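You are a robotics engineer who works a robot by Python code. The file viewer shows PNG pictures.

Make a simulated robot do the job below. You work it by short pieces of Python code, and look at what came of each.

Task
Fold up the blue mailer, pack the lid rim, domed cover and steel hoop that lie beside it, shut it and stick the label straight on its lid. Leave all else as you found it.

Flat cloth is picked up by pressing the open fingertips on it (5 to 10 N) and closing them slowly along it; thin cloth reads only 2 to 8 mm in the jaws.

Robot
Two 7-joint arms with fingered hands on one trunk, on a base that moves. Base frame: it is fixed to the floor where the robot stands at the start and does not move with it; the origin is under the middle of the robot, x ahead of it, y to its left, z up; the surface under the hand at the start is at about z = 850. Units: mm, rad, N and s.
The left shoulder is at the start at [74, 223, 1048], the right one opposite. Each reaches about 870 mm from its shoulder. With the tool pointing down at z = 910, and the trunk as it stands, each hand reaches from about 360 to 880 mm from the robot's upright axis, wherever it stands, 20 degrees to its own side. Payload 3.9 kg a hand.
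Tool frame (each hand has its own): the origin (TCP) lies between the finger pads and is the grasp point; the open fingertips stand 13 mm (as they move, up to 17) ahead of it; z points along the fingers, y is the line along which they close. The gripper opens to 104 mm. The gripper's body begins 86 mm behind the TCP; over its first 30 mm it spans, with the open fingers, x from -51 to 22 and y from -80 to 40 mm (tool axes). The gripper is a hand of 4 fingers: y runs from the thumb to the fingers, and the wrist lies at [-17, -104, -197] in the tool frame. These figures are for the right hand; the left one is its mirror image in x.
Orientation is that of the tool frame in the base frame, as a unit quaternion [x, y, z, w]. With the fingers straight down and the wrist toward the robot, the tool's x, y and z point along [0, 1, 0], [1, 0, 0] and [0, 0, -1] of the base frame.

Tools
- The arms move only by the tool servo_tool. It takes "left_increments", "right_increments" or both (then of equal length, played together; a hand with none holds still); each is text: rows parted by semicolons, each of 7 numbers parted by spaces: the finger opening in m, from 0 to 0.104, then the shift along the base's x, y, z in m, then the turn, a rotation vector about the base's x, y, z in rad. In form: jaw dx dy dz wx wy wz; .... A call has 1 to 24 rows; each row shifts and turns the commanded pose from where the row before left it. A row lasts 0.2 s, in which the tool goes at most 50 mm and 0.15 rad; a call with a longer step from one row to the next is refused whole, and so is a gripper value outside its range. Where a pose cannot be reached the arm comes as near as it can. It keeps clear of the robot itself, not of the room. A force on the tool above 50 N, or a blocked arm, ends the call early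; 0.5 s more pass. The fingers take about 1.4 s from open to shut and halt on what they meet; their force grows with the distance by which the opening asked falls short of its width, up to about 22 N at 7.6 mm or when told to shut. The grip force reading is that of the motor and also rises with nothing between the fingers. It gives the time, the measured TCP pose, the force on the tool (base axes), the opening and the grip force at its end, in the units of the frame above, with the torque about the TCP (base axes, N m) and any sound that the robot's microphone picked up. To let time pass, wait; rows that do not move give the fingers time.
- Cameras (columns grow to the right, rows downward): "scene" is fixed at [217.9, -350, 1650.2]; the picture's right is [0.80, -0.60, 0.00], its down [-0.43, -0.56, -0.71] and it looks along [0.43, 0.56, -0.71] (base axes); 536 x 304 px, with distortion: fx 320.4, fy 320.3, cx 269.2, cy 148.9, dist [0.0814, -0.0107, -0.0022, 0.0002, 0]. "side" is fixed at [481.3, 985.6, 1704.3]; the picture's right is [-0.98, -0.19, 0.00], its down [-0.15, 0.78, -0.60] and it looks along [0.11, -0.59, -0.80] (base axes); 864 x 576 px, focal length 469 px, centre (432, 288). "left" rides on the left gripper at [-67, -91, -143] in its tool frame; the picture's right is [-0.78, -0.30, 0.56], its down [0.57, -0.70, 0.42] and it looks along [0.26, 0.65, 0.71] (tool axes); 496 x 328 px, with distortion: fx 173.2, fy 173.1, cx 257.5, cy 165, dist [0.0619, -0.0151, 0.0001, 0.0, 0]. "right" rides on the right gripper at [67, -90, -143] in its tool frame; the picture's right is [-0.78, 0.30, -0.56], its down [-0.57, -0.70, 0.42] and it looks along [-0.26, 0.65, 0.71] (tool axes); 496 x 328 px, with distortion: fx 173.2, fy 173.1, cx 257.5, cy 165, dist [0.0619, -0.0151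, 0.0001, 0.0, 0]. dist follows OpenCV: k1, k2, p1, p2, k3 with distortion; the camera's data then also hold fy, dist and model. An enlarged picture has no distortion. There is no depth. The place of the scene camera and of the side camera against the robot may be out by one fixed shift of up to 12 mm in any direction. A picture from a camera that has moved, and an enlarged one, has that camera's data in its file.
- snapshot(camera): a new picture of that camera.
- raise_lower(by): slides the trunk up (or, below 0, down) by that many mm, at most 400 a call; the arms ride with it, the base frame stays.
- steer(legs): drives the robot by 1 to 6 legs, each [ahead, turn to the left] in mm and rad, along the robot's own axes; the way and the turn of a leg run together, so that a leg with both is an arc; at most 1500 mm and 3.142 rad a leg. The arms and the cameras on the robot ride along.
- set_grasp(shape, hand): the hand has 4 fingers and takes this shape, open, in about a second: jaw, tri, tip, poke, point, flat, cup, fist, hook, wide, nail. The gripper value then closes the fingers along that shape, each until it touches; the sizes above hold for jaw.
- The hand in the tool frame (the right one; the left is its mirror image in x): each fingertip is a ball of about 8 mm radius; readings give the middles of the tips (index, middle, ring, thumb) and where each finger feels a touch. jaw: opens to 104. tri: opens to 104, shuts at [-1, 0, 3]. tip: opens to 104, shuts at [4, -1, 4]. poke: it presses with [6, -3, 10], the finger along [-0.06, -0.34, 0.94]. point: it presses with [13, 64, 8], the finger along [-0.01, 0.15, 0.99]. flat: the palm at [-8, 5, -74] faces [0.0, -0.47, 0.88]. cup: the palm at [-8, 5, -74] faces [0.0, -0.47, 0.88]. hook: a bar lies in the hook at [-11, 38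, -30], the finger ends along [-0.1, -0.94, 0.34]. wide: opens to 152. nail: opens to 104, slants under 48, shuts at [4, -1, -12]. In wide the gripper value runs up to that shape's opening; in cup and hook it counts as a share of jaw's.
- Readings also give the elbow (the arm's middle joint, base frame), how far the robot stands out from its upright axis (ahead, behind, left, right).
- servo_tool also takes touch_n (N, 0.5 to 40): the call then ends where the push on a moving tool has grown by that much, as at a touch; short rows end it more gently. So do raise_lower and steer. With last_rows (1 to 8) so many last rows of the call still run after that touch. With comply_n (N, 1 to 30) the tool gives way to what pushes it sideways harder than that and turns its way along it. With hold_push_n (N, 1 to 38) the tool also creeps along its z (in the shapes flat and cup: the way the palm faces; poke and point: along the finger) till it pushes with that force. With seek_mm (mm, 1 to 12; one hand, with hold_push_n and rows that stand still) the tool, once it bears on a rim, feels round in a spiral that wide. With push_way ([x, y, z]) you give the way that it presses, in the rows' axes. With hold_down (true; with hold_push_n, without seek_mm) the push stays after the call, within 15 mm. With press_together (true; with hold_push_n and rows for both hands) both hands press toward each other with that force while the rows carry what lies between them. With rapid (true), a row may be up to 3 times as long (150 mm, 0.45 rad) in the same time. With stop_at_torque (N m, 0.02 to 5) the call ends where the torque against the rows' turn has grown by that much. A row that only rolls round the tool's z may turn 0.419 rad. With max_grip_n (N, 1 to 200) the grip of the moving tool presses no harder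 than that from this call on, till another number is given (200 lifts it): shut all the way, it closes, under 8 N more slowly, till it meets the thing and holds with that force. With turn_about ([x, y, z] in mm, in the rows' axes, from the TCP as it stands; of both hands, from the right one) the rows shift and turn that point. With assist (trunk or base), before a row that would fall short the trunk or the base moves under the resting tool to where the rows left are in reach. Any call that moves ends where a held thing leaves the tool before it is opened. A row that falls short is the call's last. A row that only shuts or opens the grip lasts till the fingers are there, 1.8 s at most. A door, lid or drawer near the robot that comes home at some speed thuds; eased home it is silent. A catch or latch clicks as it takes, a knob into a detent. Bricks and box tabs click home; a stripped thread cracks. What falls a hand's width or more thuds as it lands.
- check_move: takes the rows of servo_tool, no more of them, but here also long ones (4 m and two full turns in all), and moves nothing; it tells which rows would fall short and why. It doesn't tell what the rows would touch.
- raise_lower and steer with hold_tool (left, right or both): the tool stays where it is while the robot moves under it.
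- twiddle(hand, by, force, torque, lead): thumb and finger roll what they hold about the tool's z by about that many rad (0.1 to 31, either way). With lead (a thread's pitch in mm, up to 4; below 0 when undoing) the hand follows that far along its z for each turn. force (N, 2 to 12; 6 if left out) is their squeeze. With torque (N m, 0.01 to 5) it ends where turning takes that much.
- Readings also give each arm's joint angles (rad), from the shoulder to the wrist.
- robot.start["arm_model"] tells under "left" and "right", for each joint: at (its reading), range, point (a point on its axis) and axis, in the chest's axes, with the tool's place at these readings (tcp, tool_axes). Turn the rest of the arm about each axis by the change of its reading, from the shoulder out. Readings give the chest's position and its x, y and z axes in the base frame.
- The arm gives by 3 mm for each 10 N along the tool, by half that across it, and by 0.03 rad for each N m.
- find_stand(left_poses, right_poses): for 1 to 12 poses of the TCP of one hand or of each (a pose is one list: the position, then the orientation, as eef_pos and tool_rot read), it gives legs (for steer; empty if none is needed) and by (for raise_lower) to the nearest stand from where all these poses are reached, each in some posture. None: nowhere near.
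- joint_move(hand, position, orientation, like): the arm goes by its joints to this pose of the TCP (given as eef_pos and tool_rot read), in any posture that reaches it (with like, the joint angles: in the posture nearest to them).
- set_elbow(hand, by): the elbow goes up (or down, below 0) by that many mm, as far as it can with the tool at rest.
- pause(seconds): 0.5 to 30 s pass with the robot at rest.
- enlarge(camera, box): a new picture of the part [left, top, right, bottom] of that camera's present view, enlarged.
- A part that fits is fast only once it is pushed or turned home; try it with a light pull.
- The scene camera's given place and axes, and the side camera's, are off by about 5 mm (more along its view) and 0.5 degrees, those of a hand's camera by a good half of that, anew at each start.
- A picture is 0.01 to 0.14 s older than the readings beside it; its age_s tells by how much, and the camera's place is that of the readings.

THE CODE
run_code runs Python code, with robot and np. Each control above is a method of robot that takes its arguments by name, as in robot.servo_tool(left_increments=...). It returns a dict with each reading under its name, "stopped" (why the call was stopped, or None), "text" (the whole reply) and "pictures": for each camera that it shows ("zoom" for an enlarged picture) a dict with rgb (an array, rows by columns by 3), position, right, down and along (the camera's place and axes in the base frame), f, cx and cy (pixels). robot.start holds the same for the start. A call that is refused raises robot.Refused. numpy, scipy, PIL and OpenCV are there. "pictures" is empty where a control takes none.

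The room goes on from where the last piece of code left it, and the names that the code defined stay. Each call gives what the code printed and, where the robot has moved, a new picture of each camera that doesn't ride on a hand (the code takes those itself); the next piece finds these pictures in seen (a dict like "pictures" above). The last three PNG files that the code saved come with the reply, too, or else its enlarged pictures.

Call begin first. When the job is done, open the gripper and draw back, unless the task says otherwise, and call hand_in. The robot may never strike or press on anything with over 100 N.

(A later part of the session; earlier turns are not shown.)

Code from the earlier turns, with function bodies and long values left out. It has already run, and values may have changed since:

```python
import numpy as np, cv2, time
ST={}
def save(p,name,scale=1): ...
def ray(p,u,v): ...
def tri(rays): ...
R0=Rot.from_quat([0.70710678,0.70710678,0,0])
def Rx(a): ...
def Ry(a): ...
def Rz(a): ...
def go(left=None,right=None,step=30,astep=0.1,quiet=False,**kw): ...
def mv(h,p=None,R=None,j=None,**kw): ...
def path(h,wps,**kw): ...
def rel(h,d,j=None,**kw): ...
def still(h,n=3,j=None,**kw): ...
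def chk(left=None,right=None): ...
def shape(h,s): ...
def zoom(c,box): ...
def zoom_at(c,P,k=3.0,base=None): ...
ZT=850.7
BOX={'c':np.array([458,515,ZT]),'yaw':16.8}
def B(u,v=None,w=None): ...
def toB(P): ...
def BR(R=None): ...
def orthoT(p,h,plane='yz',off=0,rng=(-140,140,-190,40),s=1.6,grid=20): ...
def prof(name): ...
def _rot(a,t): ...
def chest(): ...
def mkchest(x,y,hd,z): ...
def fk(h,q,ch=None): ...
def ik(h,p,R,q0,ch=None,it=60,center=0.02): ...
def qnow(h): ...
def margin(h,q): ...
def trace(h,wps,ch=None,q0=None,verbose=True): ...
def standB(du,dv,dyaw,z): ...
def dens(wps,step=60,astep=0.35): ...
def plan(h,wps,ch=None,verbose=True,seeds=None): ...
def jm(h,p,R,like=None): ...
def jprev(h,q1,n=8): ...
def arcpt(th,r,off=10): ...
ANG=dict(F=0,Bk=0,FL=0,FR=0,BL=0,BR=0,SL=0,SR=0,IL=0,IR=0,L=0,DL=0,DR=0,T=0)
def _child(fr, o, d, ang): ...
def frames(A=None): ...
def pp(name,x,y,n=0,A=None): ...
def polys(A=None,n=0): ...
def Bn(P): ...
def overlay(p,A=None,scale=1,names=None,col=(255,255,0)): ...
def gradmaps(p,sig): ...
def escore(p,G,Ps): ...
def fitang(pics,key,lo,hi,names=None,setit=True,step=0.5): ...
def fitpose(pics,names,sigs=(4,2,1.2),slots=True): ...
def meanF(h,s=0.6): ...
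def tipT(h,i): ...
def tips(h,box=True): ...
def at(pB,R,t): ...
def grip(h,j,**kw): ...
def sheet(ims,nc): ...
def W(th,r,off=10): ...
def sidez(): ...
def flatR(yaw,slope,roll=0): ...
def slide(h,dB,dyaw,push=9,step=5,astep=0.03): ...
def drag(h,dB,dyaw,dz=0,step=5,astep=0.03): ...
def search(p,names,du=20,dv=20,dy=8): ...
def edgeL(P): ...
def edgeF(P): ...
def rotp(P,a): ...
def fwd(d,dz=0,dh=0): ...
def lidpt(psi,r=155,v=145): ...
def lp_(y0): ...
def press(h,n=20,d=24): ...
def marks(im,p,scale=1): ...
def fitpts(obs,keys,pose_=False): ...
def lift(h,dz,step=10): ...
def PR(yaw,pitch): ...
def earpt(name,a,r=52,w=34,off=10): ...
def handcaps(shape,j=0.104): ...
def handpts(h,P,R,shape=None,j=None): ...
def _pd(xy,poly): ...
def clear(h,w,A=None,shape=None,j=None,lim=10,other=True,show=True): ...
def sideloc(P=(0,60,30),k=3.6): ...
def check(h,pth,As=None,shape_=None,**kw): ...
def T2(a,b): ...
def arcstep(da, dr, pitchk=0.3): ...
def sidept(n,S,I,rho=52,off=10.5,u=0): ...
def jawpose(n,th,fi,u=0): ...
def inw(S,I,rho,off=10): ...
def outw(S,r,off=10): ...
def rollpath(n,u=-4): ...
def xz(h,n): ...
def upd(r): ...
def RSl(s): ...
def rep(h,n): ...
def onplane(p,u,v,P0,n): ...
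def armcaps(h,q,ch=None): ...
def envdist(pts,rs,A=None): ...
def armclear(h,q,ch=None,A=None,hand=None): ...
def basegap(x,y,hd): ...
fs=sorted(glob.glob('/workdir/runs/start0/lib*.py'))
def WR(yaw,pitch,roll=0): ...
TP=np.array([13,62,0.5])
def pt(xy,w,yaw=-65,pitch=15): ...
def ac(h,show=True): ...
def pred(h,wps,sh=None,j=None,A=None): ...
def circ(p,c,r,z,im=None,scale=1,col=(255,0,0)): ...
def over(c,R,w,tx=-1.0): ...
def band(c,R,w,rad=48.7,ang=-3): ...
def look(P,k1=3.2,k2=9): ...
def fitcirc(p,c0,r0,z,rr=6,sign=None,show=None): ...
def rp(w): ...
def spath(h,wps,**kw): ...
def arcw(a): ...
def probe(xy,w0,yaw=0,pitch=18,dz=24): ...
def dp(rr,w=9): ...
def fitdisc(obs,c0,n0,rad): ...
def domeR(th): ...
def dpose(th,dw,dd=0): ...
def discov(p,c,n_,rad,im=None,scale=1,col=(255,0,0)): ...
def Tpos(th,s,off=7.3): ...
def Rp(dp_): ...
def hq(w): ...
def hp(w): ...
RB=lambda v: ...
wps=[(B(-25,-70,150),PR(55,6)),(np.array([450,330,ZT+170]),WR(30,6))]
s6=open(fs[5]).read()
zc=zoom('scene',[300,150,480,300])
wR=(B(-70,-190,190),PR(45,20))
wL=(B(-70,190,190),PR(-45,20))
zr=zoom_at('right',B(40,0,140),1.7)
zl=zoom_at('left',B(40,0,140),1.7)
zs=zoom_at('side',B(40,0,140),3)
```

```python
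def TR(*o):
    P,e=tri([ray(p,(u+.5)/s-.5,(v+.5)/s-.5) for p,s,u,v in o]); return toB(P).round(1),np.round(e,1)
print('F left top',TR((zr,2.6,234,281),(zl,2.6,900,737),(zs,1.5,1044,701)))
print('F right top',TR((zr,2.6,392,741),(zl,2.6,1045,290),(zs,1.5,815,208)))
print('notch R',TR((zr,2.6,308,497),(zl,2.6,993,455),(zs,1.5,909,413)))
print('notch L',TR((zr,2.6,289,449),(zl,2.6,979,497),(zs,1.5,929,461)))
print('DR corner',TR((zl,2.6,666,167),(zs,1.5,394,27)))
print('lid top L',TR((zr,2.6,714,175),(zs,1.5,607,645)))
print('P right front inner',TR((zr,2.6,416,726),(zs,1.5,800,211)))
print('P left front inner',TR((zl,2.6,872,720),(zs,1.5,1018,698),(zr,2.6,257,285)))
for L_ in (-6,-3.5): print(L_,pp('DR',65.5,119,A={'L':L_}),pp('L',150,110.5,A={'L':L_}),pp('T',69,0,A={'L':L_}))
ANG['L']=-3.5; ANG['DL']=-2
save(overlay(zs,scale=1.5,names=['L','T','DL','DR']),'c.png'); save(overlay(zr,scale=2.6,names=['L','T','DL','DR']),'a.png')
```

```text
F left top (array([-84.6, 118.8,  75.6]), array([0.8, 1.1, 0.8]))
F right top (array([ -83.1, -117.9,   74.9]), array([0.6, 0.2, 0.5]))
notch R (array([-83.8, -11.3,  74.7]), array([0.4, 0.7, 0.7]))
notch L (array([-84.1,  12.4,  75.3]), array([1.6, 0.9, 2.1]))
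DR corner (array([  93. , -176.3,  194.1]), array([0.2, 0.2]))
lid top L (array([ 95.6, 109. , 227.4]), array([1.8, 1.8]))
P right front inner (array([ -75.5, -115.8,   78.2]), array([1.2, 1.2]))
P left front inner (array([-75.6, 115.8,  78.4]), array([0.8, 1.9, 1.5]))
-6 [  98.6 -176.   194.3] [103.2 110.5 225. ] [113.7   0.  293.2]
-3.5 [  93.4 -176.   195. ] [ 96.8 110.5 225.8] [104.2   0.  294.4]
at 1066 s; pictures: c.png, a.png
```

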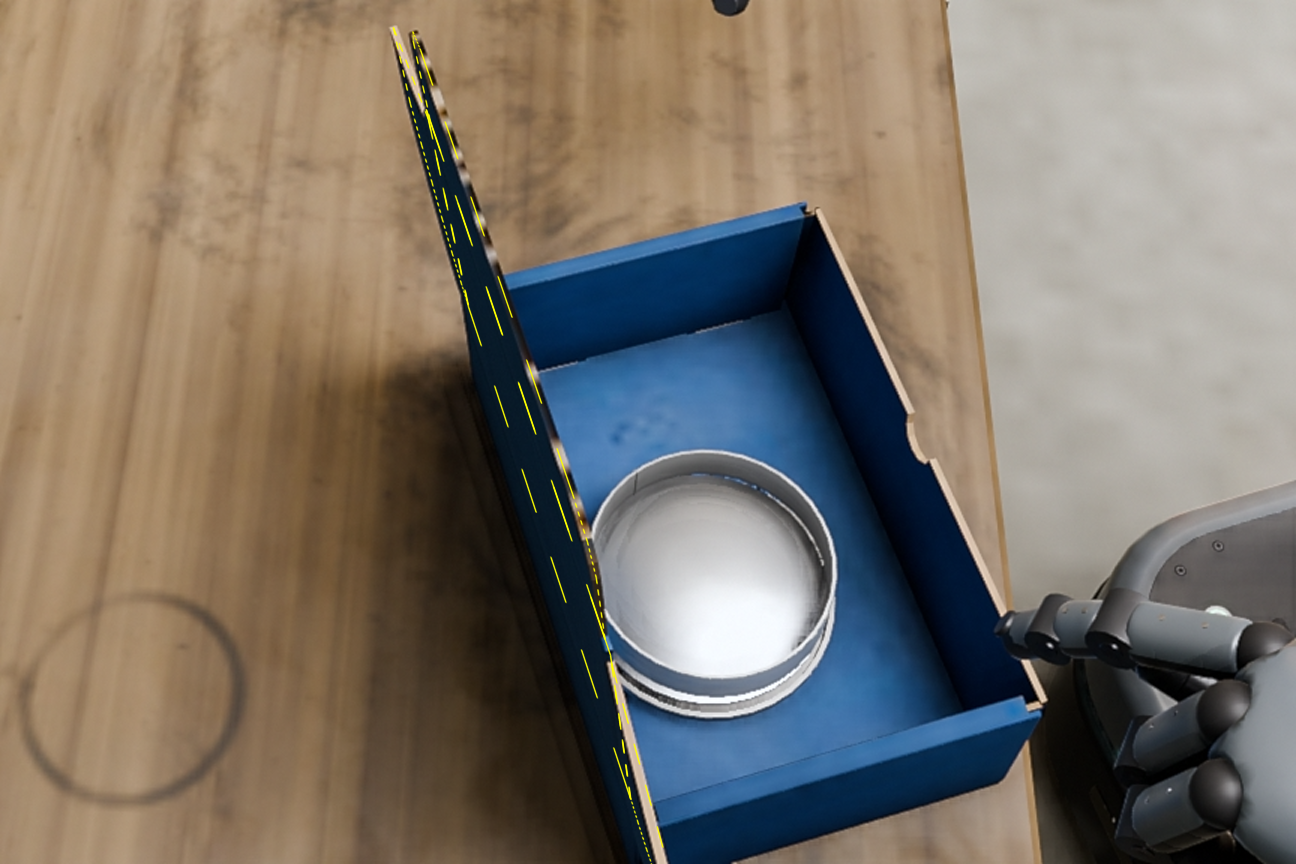

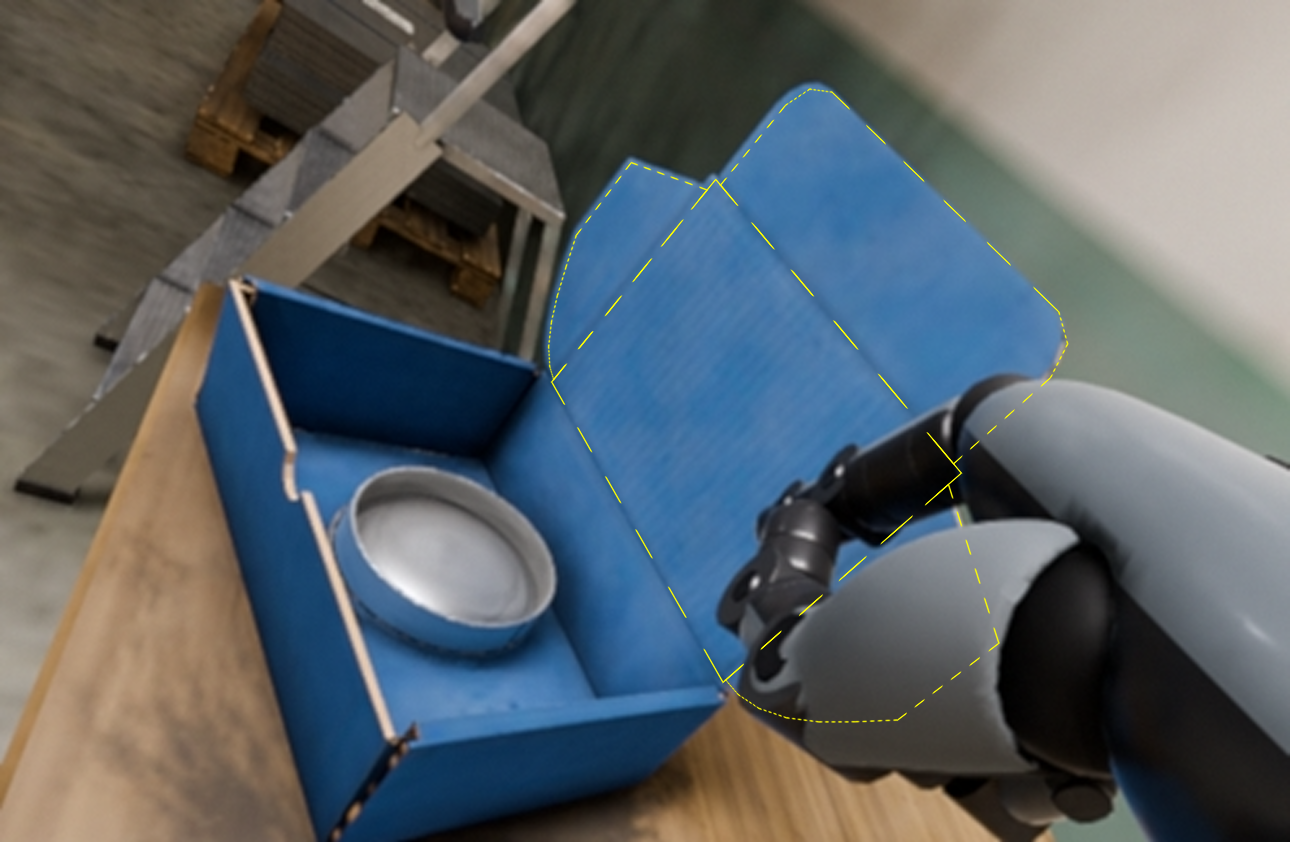

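```python
ANG['F']=85
def HR(yaw,pitch=0,roll=0): return Rz(BOX['yaw']+yaw)*Ry(-pitch)*Rx(roll)*R0
def TPh(h): return TP*([-1,1,1] if h=='left' else 1)
def pin(h,n):
    r=rel(h,[0,0,-20],step=3,touch_n=3,quiet=True); print('touch',bool(r.get('stopped')),tips(h)[0])
    r=still(h,6,hold_push_n=n,hold_down=True,push_way=[0,0,-1]); print(tips(h)[0],r.get(h+'_touch')); return r
def holdpose(h,w,u=0,v=119,yaw=75,pitch=10):
    s=1 if h=='left' else -1
    return at([u,s*v,w],HR(-s*yaw,pitch),TPh(h))
def lid_defl(D): return np.interp(D,[-20,0,25,60,90,120,135,145],[0,0,11,7,0,-5,-7,-8])
def dustpose(h,D,x=47,l=100,off=8.5,L0=None,dw=0):
    s=1 if h=='left' else -1; k='DL' if s>0 else 'DR'
    A={'L':(ANG['L'] if L0 is None else L0)+lid_defl(D),k:D}
    p=pp(k,x,-s*l,-off,A)+[0,0,dw]
    return at(p,HR(-s*(70-0.75*max(D,0)),3,-s*12),TPh(h)),A
hw=holdpose('left',84); pred('left',[holdpose('left',110),hw]); clear('left',hw,lim=20)
Ds=[0,25,45,60,75,90,105,120,135]
w0,A0=dustpose('right',0,off=22,dw=60); w1,_=dustpose('right',0,off=18); print(toB(w0[0]+w0[1].apply(TP)))
pred('right',[w0,w1]); clear('right',w0,lim=15); clear('right',w1,lim=15)
for D in Ds:
    w,A=dustpose('right',D); print(D,toB(w[0]+w[1].apply(TP)),end=''); clear('right',w,A,lim=12,other=(*hw,'point',0.104))
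pred('right',[w0,w1]+[dustpose('right',D)[0] for D in (45,90,135)])
```

```text
0 [0.59, 0.52, -0.24, 1.41, 1.32, -1.4, -0.97] {'card': 771, 'strut': 866, 'disp': 711, 'wall': 662, 'table': 201, 'box': 112, 'h_card': 629, 'h_strut': 722, 'h_wall': 619}
  0 [0.59, 0.53, -0.29, 1.36, 1.36, -1.34, -1.02] {'card': 767, 'strut': 861, 'disp': 705, 'wall': 662, 'table': 176, 'box': 107, 'h_card': 626, 'h_strut': 719, 'h_wall': 619}
     SL/index_tip:-5 PL/index_tip:-5 IL/index_tip:-2 SL/index:9 PL/index:9 FL/index_tip:11 BL/index_tip:12 IL/index:12
[ 113.2 -157.5  233.8]
  33 [1.31, 0.6, -0.54, 0.5, 1.6, -1.61, -1.04] {'card': 212, 'strut': 343, 'disp': 307, 'wall': 363, 'table': 332, 'box': 177, 'h_card': 205, 'h_strut': 339, 'h_wall': 328}
  35 [1.23, 0.57, -0.54, 0.5, 1.6, -1.54, -1.1] {'card': 185, 'strut': 307, 'disp': 283, 'wall': 368, 'table': 273, 'box': 132, 'h_card': 174, 'h_strut': 301, 'h_wall': 332}
     clear
     DR/thumb_tip:5 DR/index:6 DR/index_tip:7
0 [  99.8 -157.5  175.2]     DR/index:-3 DR/index_tip:-2 DR/thumb_tip:6
25 [  60.1 -156.7  175.3]     DR/index_tip:-2 DR/index:0 DR/thumb_tip:6
45 [  49.  -149.7  175.4]     DR/index_tip:-2 DR/index:0 DR/thumb_tip:7
60 [  42.7 -141.4  176.2]     DR/index_tip:-2 DR/index:0 DR/thumb_tip:8
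75 [  42.1 -130.9  178.6]     DR/index_tip:-2 DR/index:1 DR/thumb_tip:9
90 [  44.6 -119.   181.2]     DR/index_tip:-1 DR/index:1 DR/thumb_tip:11
105 [  48.6 -106.5  182.8]     DR/index_tip:-1 DR/index:2
120 [ 55.9 -94.4 183.5]     DR/index_tip:-1 DR/index:3
135 [ 65.2 -83.3 183. ]     DR/index_tip:-2 DR/index:5
  33 [1.31, 0.6, -0.54, 0.5, 1.6, -1.61, -1.04] {'card': 212, 'strut': 343, 'disp': 307, 'wall': 363, 'table': 332, 'box': 177, 'h_card': 205, 'h_strut': 339, 'h_wall': 328}
  35 [1.23, 0.57, -0.54, 0.5, 1.6, -1.54, -1.1] {'card': 185, 'strut': 307, 'disp': 283, 'wall': 368, 'table': 273, 'box': 132, 'h_card': 174, 'h_strut': 301, 'h_wall': 332}
  0 [0.62, 0.98, -0.49, 1.69, 1.38, -1.08, -0.03] {'card': 238, 'strut': 336, 'disp': 206, 'wall': 497, 'table': 261, 'box': 156, 'h_card': 237, 'h_strut': 334, 'h_wall': 468}
  0 [0.55, 0.93, -0.65, 2.01, 0.65, -1.16, 1.0] {'card': 346, 'strut': 411, 'disp': 198, 'wall': 589, 'table': 244, 'box': 172, 'h_card': 353, 'h_strut': 447, 'h_wall': 515}
  0 [0.78, 0.58, -0.87, 1.81, 0.27, -1.62, 1.64] {'card': 353, 'strut': 418, 'disp': 182, 'wall': 623, 'table': 217, 'box': 149, 'h_card': 416, 'h_strut': 511, 'h_wall': 507}
at 1066 s; pictures: none, as the robot has not moved
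```

```python
go(left=holdpose('left',125),right=at([0,-230,250],HR(55,5,6),TP),step=35)
r=upd(robot.steer(legs=[[80,0]],hold_tool='both')); print(ST['robot x, y, heading'],ST['chest position']); ac('right'); ac('left')
def dustpose(h,D,x=47,l=104,off=8.5,L0=None,dw=0):
    s=1 if h=='left' else -1; k='DL' if s>0 else 'DR'
    A={'L':(ANG['L'] if L0 is None else L0)+lid_defl(D),k:D}
    p=pp(k,x,-s*l,-off,A)+[0,0,dw]
    return at(p,HR(-s*(66-0.72*max(D,0)),3,-s*12),TPh(h)),A
w0,A0=dustpose('right',0,off=22,dw=50); w1,_=dustpose('right',0,off=20)
pred('right',[at([100,-215,240],HR(62,3,12),TP),w0,w1]+[dustpose('right',D)[0] for D in (45,90,135)]); clear('right',w1,lim=15)
print(chk(right=[at([100,-215,240],HR(62,3,12),TP),w0,w1]+[dustpose('right',D)[0] for D in (0,45,90,135)])[:200])
mv('left',*holdpose('left',96),step=10); print(tips('left')[0]); r=pin('left',12); print(meanF('left'))
```

```text
left pos [374.8 744.7 962.2] F [0.4, 1.2, 0.0] T [-0.04, 0.03, -0.03] w 96.2 gf 0.0
  right pos [ 565.8  313.8 1093.5] F [-0.3, 0.1, -0.6] T [-0.01, -0.03, -0.01] w 0.2 gf 0.1
[-38.5, 346.4, 0.479] [-39.6, 348.1, 1277.1]
   right q [0.28, 0.87, 0.19, 1.95, 1.5, -1.62, -0.44] elbow [314.1, 32.3, 1112.3] {'card': 202, 'strut': 306, 'disp': 163, 'wall': 483, 'table': 211, 'box': 267, 'h_card': 206, 'h_strut': 310, 'h_wall': 478}
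   left q [0.32, 0.43, -0.08, 1.81, 1.18, -1.55, -0.86] elbow [-20.2, 733.0, 1037.0] {'card': 773, 'strut': 868, 'disp': 713, 'wall': 663, 'table': 213, 'box': 116, 'h_card': 630, 'h_strut': 724, 'h_wall': 618}
  0 [0.81, 0.93, -0.3, 1.29, 1.68, -1.57, -0.68] {'card': 165, 'strut': 298, 'disp': 203, 'wall': 353, 'table': 275, 'box': 221, 'h_card': 164, 'h_strut': 297, 'h_wall': 349}
  0 [0.93, 0.87, -0.48, 1.23, 1.72, -1.49, -0.7] {'card': 203, 'strut': 326, 'disp': 214, 'wall': 346, 'table': 285, 'box': 174, 'h_card': 200, 'h_strut': 332, 'h_wall': 341}
  0 [0.88, 0.85, -0.52, 1.21, 1.71, -1.42, -0.76] {'card': 179, 'strut': 304, 'disp': 199, 'wall': 348, 'table': 269, 'box': 137, 'h_card': 174, 'h_strut': 301, 'h_wall': 343}
  0 [0.38, 1.23, -0.44, 2.06, 1.36, -0.94, 0.19] {'card': 247, 'strut': 344, 'disp': 220, 'wall': 504, 'table': 274, 'box': 160, 'h_card': 246, 'h_strut': 342, 'h_wall': 471}
  0 [0.38, 1.08, -0.62, 2.3, 0.57, -1.2, 1.17] {'card': 325, 'strut': 388, 'disp': 186, 'wall': 591, 'table': 241, 'box': 173, 'h_card': 354, 'h_strut': 449, 'h_wall': 515}
  0 [0.67, 0.67, -0.91, 2.1, 0.24, -1.77, 1.74] {'card': 296, 'strut': 363, 'disp': 142, 'wall': 622, 'table': 193, 'box': 149, 'h_card': 417, 'h_strut': 512, 'h_wall': 507}
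     DR/thumb_tip:6 DR/index:7 DR/index_tip:9
every row is in reach
right fingertips at the last pose, as now bent (base frame): [[551.0, 538.0, 1035.0], [480.0, 508.0, 1084.0], [475.0, 489.0, 1085.0], [521.0, 540.0, 1063.0]]
  left pos [372.9 744.6 936.9] F [-0.5, -0.8, 0.5] T [-0.02, 0.02, 0.01] w 96.2 gf 0.0
[  0.4 118.1  97.3]
touch True [  0.1 118.6  84.1]
  left pos [372.7 744.3 920.3] F [-1.8, 1.7, 10.8] T [-0.64, -0.36, 0.0] w 0.1 gf 0.0
[ -0.7 118.4  83.1] [[-13.6, 62.7, 3.8], None, None, None]
(array([-0.1,  1.7, 11.3]), [[-13.3, 63.1, 4.9], None, None, None])
at 1077 s; pictures: scene, side
```

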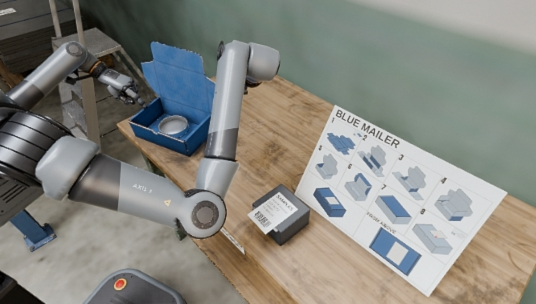

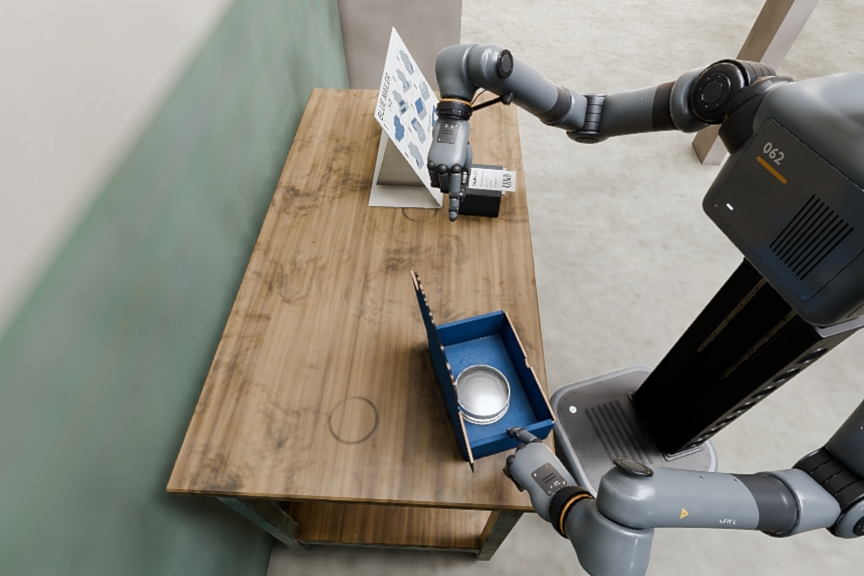

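```python
path('right',[at([100,-215,240],HR(62,3,12),TP),w0],step=25); mv('right',*w1,step=10,touch_n=3); print(tips('right')[0])
def two(PB,k=3.2,cam='left',k2=1.7):
    zs=zoom_at('side',B(PB),k); zh=zoom_at(cam,B(PB),k2); return zs,zh
ims=[]
for D in (10,30,45,60):
    r=mv('right',*dustpose('right',D)[0],step=6,astep=0.06,quiet=True); print(D,tips('right')[0],Rz(-BOX['yaw']).apply(ST['right_wrist_force']).round(1),r.get('right_touch'),r.get('stopped'))
print(meanF('right'))
zs,zh=two([50,-90,160]); A=dustpose('right',60)[1]
save(overlay(zs,A,scale=1.4,names=['L','T','DL','DR','F']),'a.png'); save(overlay(zh,A,scale=2.2,names=['L','T','DR','F']),'b.png')
```

```text
right pos [ 646.   432.9 1073.4] F [0.7, -0.8, -0.3] T [0.01, 0.02, -0.01] w 0.2 gf 0.1
  right pos [ 644.8  434.7 1023.4] F [0.2, 0.1, -0.8] T [0.03, 0.0, 0.0] w 0.2 gf 0.1
[ 112.8 -159.8  175.6]
10 [  82.8 -160.4  184.2] [0.1 0.5 0. ] [[19.0, 60.7, -2.7], None, None, None] None
30 [  59.9 -154.3  181.9] [ 0.8 -0.8 -0.6] [[17.5, 58.4, 1.6], None, None, None] None
45 [  50.9 -147.8  178.5] [ 1.3 -1.2  0.7] [[16.7, 57.8, 2.3], None, None, None] None
60 [  44.9 -142.5  179.8] [ 0.8 -1.2 -0.4] [[15.9, 58.3, 1.9], None, None, None] None
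(array([ 1.5, -1.2,  0.6]), [[15.9, 58.3, 1.2], None, None, None])
at 1089 s; pictures: scene, side, a.png, b.png
```

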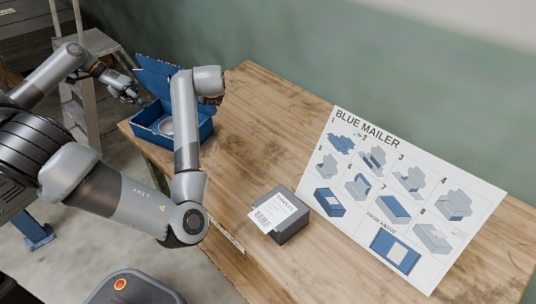

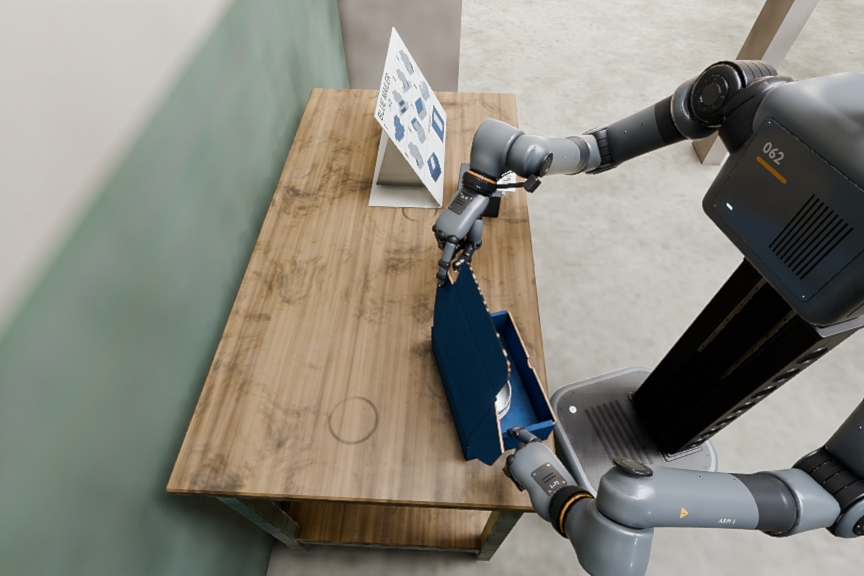

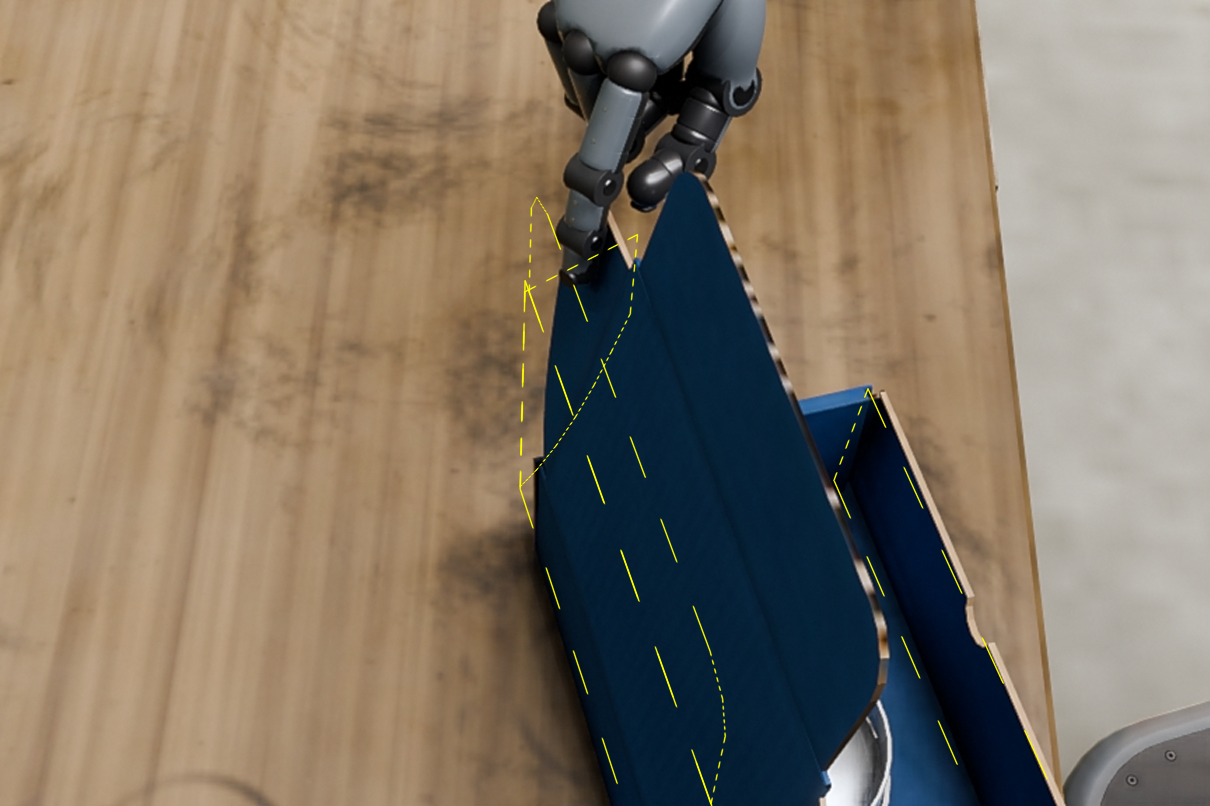

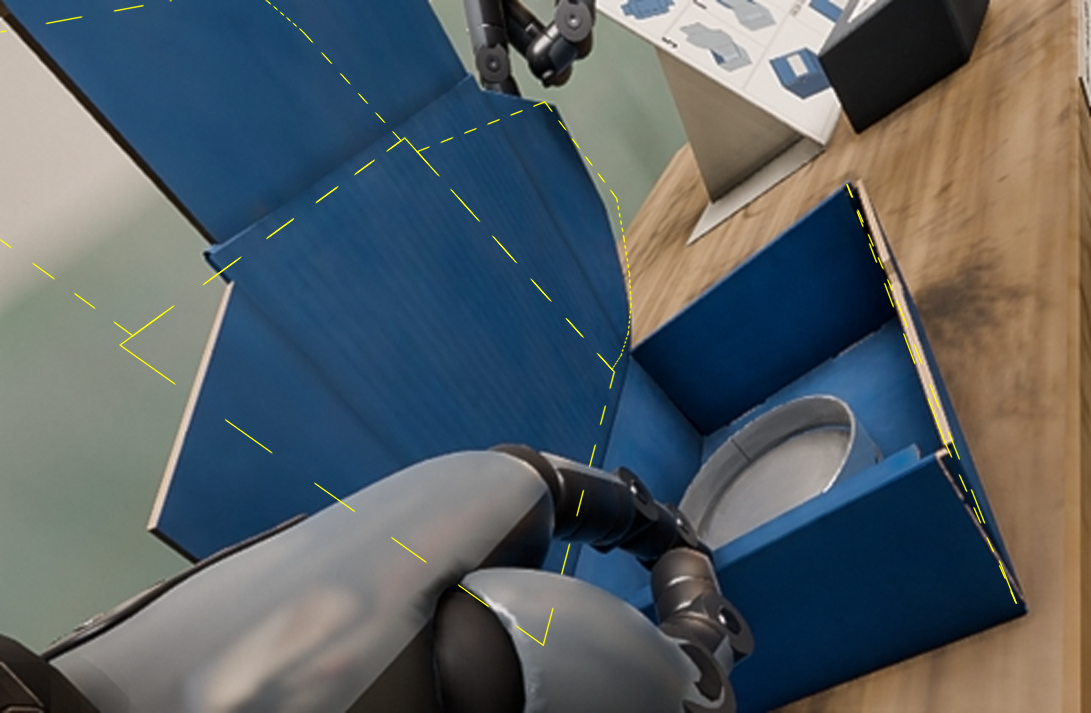

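```python
for D in (45,30,10): mv('right',*dustpose('right',D)[0],step=10,quiet=True)
mv('right',*w1,step=10)
zs,zh=two([30,-20,140],2.8); zc=zoom_at('scene',B(30,-20,140),3.5)
save(overlay(zs,scale=1.4,names=['L','T','DL','DR','F','PR','PL']),'a.png'); save(overlay(zh,scale=2.2,names=['L','T','DR','F','PR']),'b.png')
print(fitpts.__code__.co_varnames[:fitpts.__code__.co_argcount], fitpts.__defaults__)
```

```text
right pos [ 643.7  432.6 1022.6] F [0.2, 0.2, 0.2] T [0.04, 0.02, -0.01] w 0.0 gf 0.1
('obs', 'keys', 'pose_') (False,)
at 1094 s; pictures: scene, side, a.png, b.png
```

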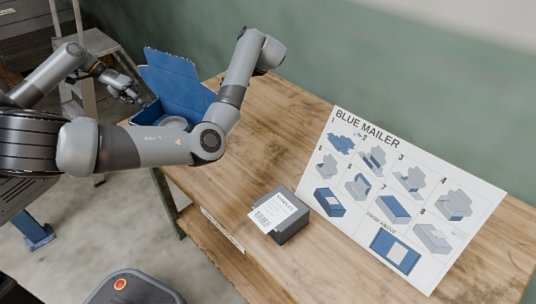

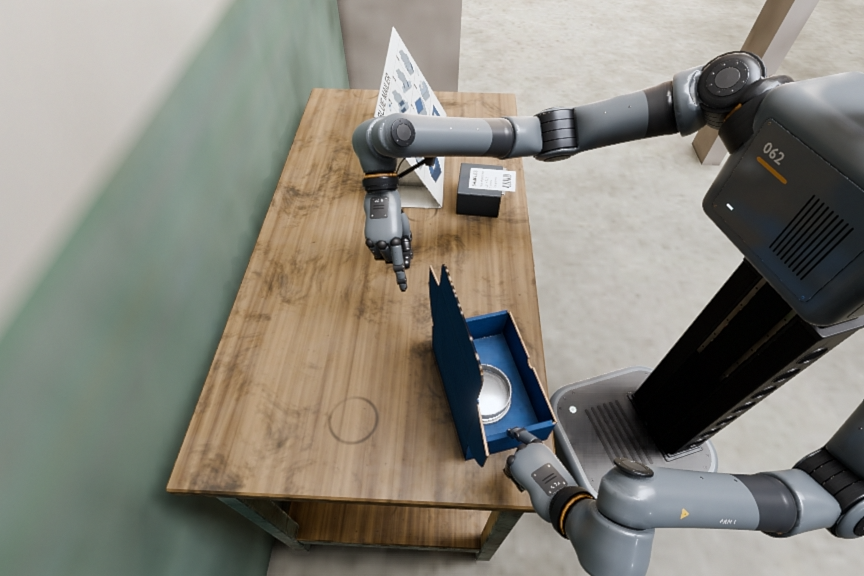

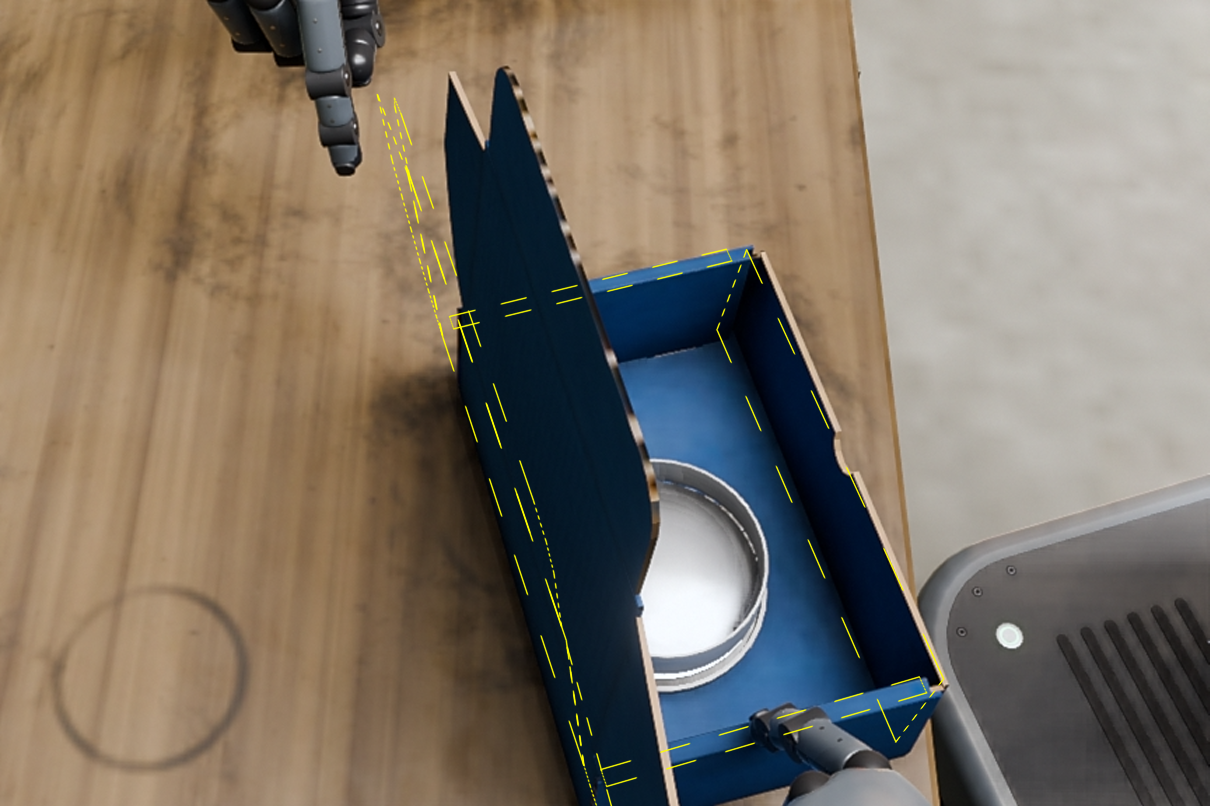

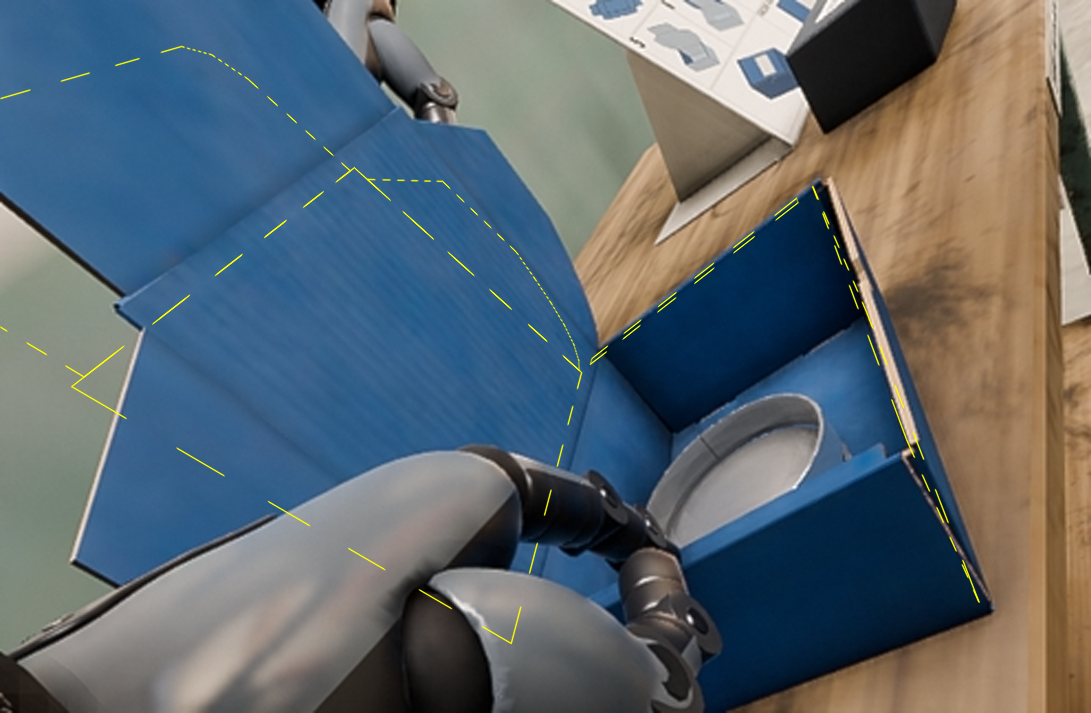

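```python
fitpts([(zs,1.4,452,73,'DR',65.5,-119),(zs,1.4,487,143,'L',150,-110.5),(zs,1.4,640,598,'L',150,110.5),(zs,1.4,762,252,'F',74.5,118),(zs,1.4,945,686,'F',74.5,-118),
 (zh,2.2,485,131,'DR',65.5,-119),(zh,2.2,397,107,'L',150,-110.5),(zh,2.2,118,305,'L',150,110.5),(zh,2.2,73,560,'DL',65.5,119),(zh,2.2,829,181,'F',74.5,118),(zh,2.2,907,453,'F',74.5,-118)] if False else
 [(zs,1.4,452,73,'DR',65.5,119),(zs,1.4,487,143,'L',150,-110.5),(zs,1.4,640,598,'L',150,110.5),(zs,1.4,762,252,'F',74.5,118),(zs,1.4,945,686,'F',74.5,-118),
 (zh,2.2,485,131,'DR',65.5,119),(zh,2.2,397,107,'L',150,-110.5),(zh,2.2,118,305,'L',150,110.5),(zh,2.2,73,560,'DL',65.5,-119),(zh,2.2,829,181,'F',74.5,118),(zh,2.2,907,453,'F',74.5,-118),(zh,2.2,991,610,'base',-78.5,123)],['L','DR','DL','Bk','F'],pose_=True)
print(ANG,BOX)
save(overlay(zs,scale=1.4,names=['L','T','DL','DR','F','PR','PL']),'a.png'); save(overlay(zh,scale=2.2,names=['L','T','DR','DL','F','PR']),'b.png')
```

```text
{'L': 1.3, 'DR': 1.2, 'DL': -5.7, 'Bk': 91.4, 'F': 86.8} res [ 1. -3.  3. -5.  2.  9. -1. -2. -3. -2. -1.  2.  4.  0.  3.  7.  6.  7. -1. -2. -1. -6.  1.  2.] {'c': array([453.1, 580.1, 850.7]), 'yaw': np.float64(24.495719338651945)}
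{'F': 86.8, 'Bk': 91.4, 'FL': 90, 'FR': 90, 'BL': 90, 'BR': 90, 'SL': 90, 'SR': 90, 'IL': 180, 'IR': 180, 'L': 1.3, 'DL': -5.7, 'DR': 1.2, 'T': 0} {'c': array([453.1, 580.1, 850.7]), 'yaw': np.float64(24.495719338651945)}
at 1094 s; pictures: a.png, b.png
```

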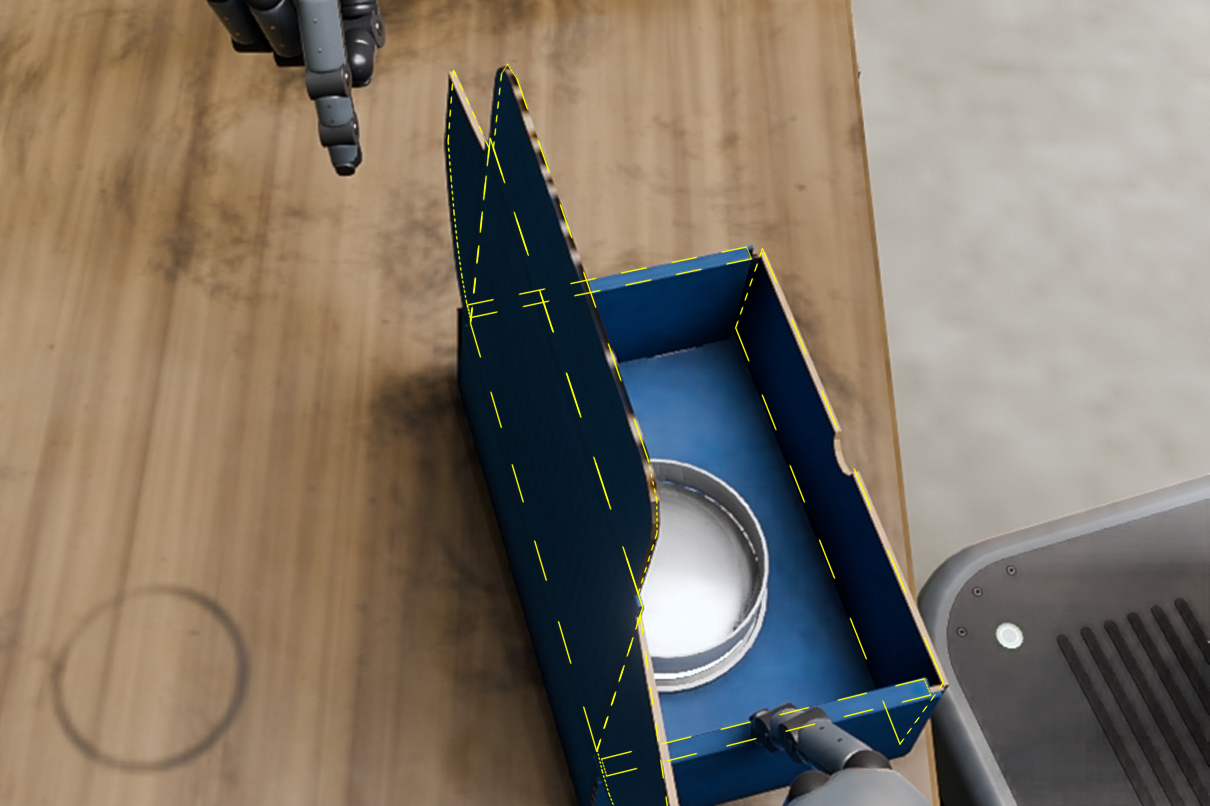

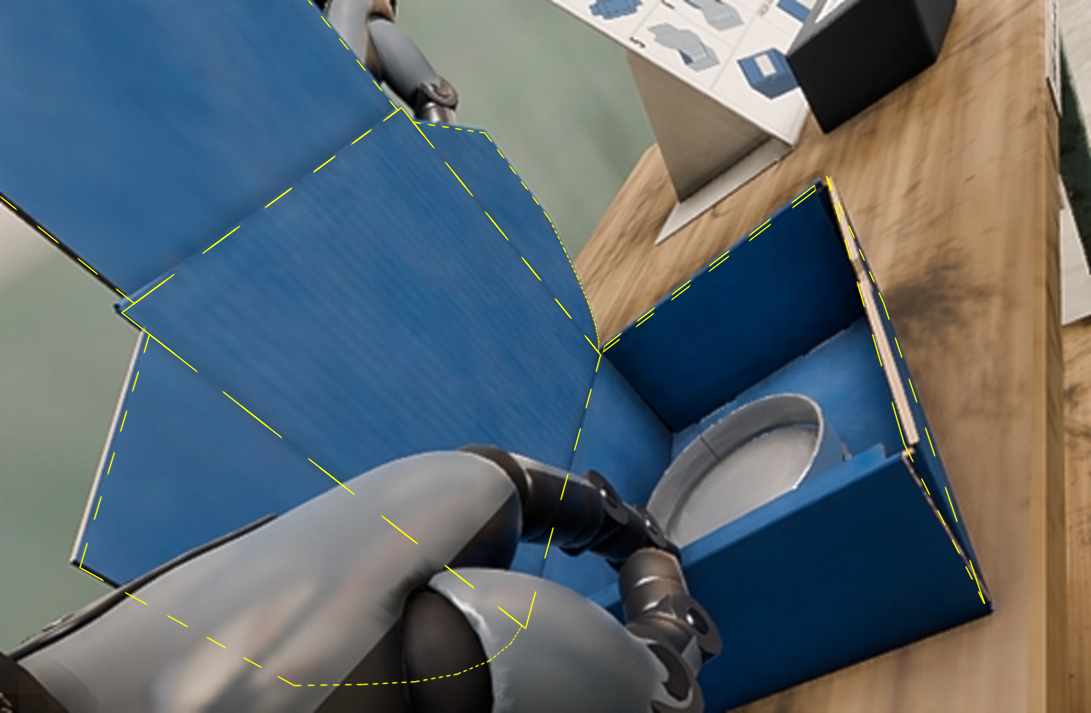

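```python
r=still('left',6,hold_push_n=20,hold_down=True,push_way=[0,0,-1]); print(tips('left')[0])
ANG['Bk']=90.6; ANG['L']=2.2; ANG['F']=86
def lid_defl(D): return np.interp(D,[-20,0,20,35,50,70,90,120,135,145],[0,0,19,20,15,8,2,-4,-6,-7])
def dustpose(h,D,x=57,l=96,off=8.5,L0=None,dw=0):
    s=1 if h=='left' else -1; k='DL' if s>0 else 'DR'
    A={'L':(ANG['L'] if L0 is None else L0)+lid_defl(D),k:D}
    p=pp(k,x,-s*l,-off,A)+[0,0,dw]
    return at(p,HR(-s*(68-0.72*max(D,0)),3,-s*12),TPh(h)),A
for D in (0,20,35,50,70,90,120,135):
    w,A=dustpose('right',D); print(D,toB(w[0]+w[1].apply(TP)),end=''); clear('right',w,A,lim=10)
mv('right',*dustpose('right',0,off=16)[0],step=10)
for D in (5,12,20,28):
    r=mv('right',*dustpose('right',D)[0],step=6,astep=0.06,quiet=True); print(D,tips('right')[0],Rz(-BOX['yaw']).apply(ST['right_wrist_force']).round(1),r.get('right_touch'),r.get('stopped'))
print(meanF('right'))
zs,zh=two([50,-90,160]); A=dustpose('right',28)[1]
save(overlay(zs,A,scale=1.4,names=['L','T','DL','DR','F']),'a.png'); save(overlay(zh,A,scale=2.2,names=['L','T','DR','F']),'b.png')
```

```text
left pos [372.  744.3 918.4] F [-0.9, 2.8, 18.7] T [-1.1, -0.61, 0.01] w 0.2 gf 0.0
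[  0.4 119.7  82.2]
0 [  80.  -167.5  173.1]     DR/index_tip:-2 DR/index:-1
20 [  29.9 -167.   161.7]     DR/index_tip:-3 DR/index:3
35 [  15.3 -162.1  155.3]     DR/index_tip:-3 DR/index:3
50 [  10.5 -153.7  156.5]     DR/index_tip:-2 DR/index:2
70 [   8.5 -138.   161.6]     DR/index_tip:-2 DR/index:2
90 [  11.4 -119.   167.7]     DR/index_tip:-1 DR/index:1
120 [ 24.6 -89.4 173.9]     DR/index_tip:-1 DR/index:3
135 [ 35.3 -76.2 175.2]     DR/index_tip:-1 DR/index:3
  right pos [ 617.3  400.5 1018.5] F [-0.4, 0.3, -0.1] T [-0.02, -0.02, 0.01] w 0.0 gf 0.2
5 [  68.6 -168.   172.1] [0.7 0.8 0.1] [[18.8, 61.1, 2.2], None, None, None] None
12 [  50.8 -166.6  172. ] [ 1.7 -0.9 -0.4] [[17.9, 60.8, 1.7], None, None, None] None
20 [  31.1 -163.5  164.4] [ 1.4 -0.2  1. ] [[18.1, 62.2, 1.7], None, None, None] None
28 [  23.5 -165.1  156.1] [ 0.5 -1.2  2. ] [[17.6, 61.6, 2.2], None, None, None] None
(array([2.6, 0.1, 2. ]), [[18.0, 60.9, 3.6], None, None, None])
at 1103 s; pictures: scene, side, a.png, b.png
```

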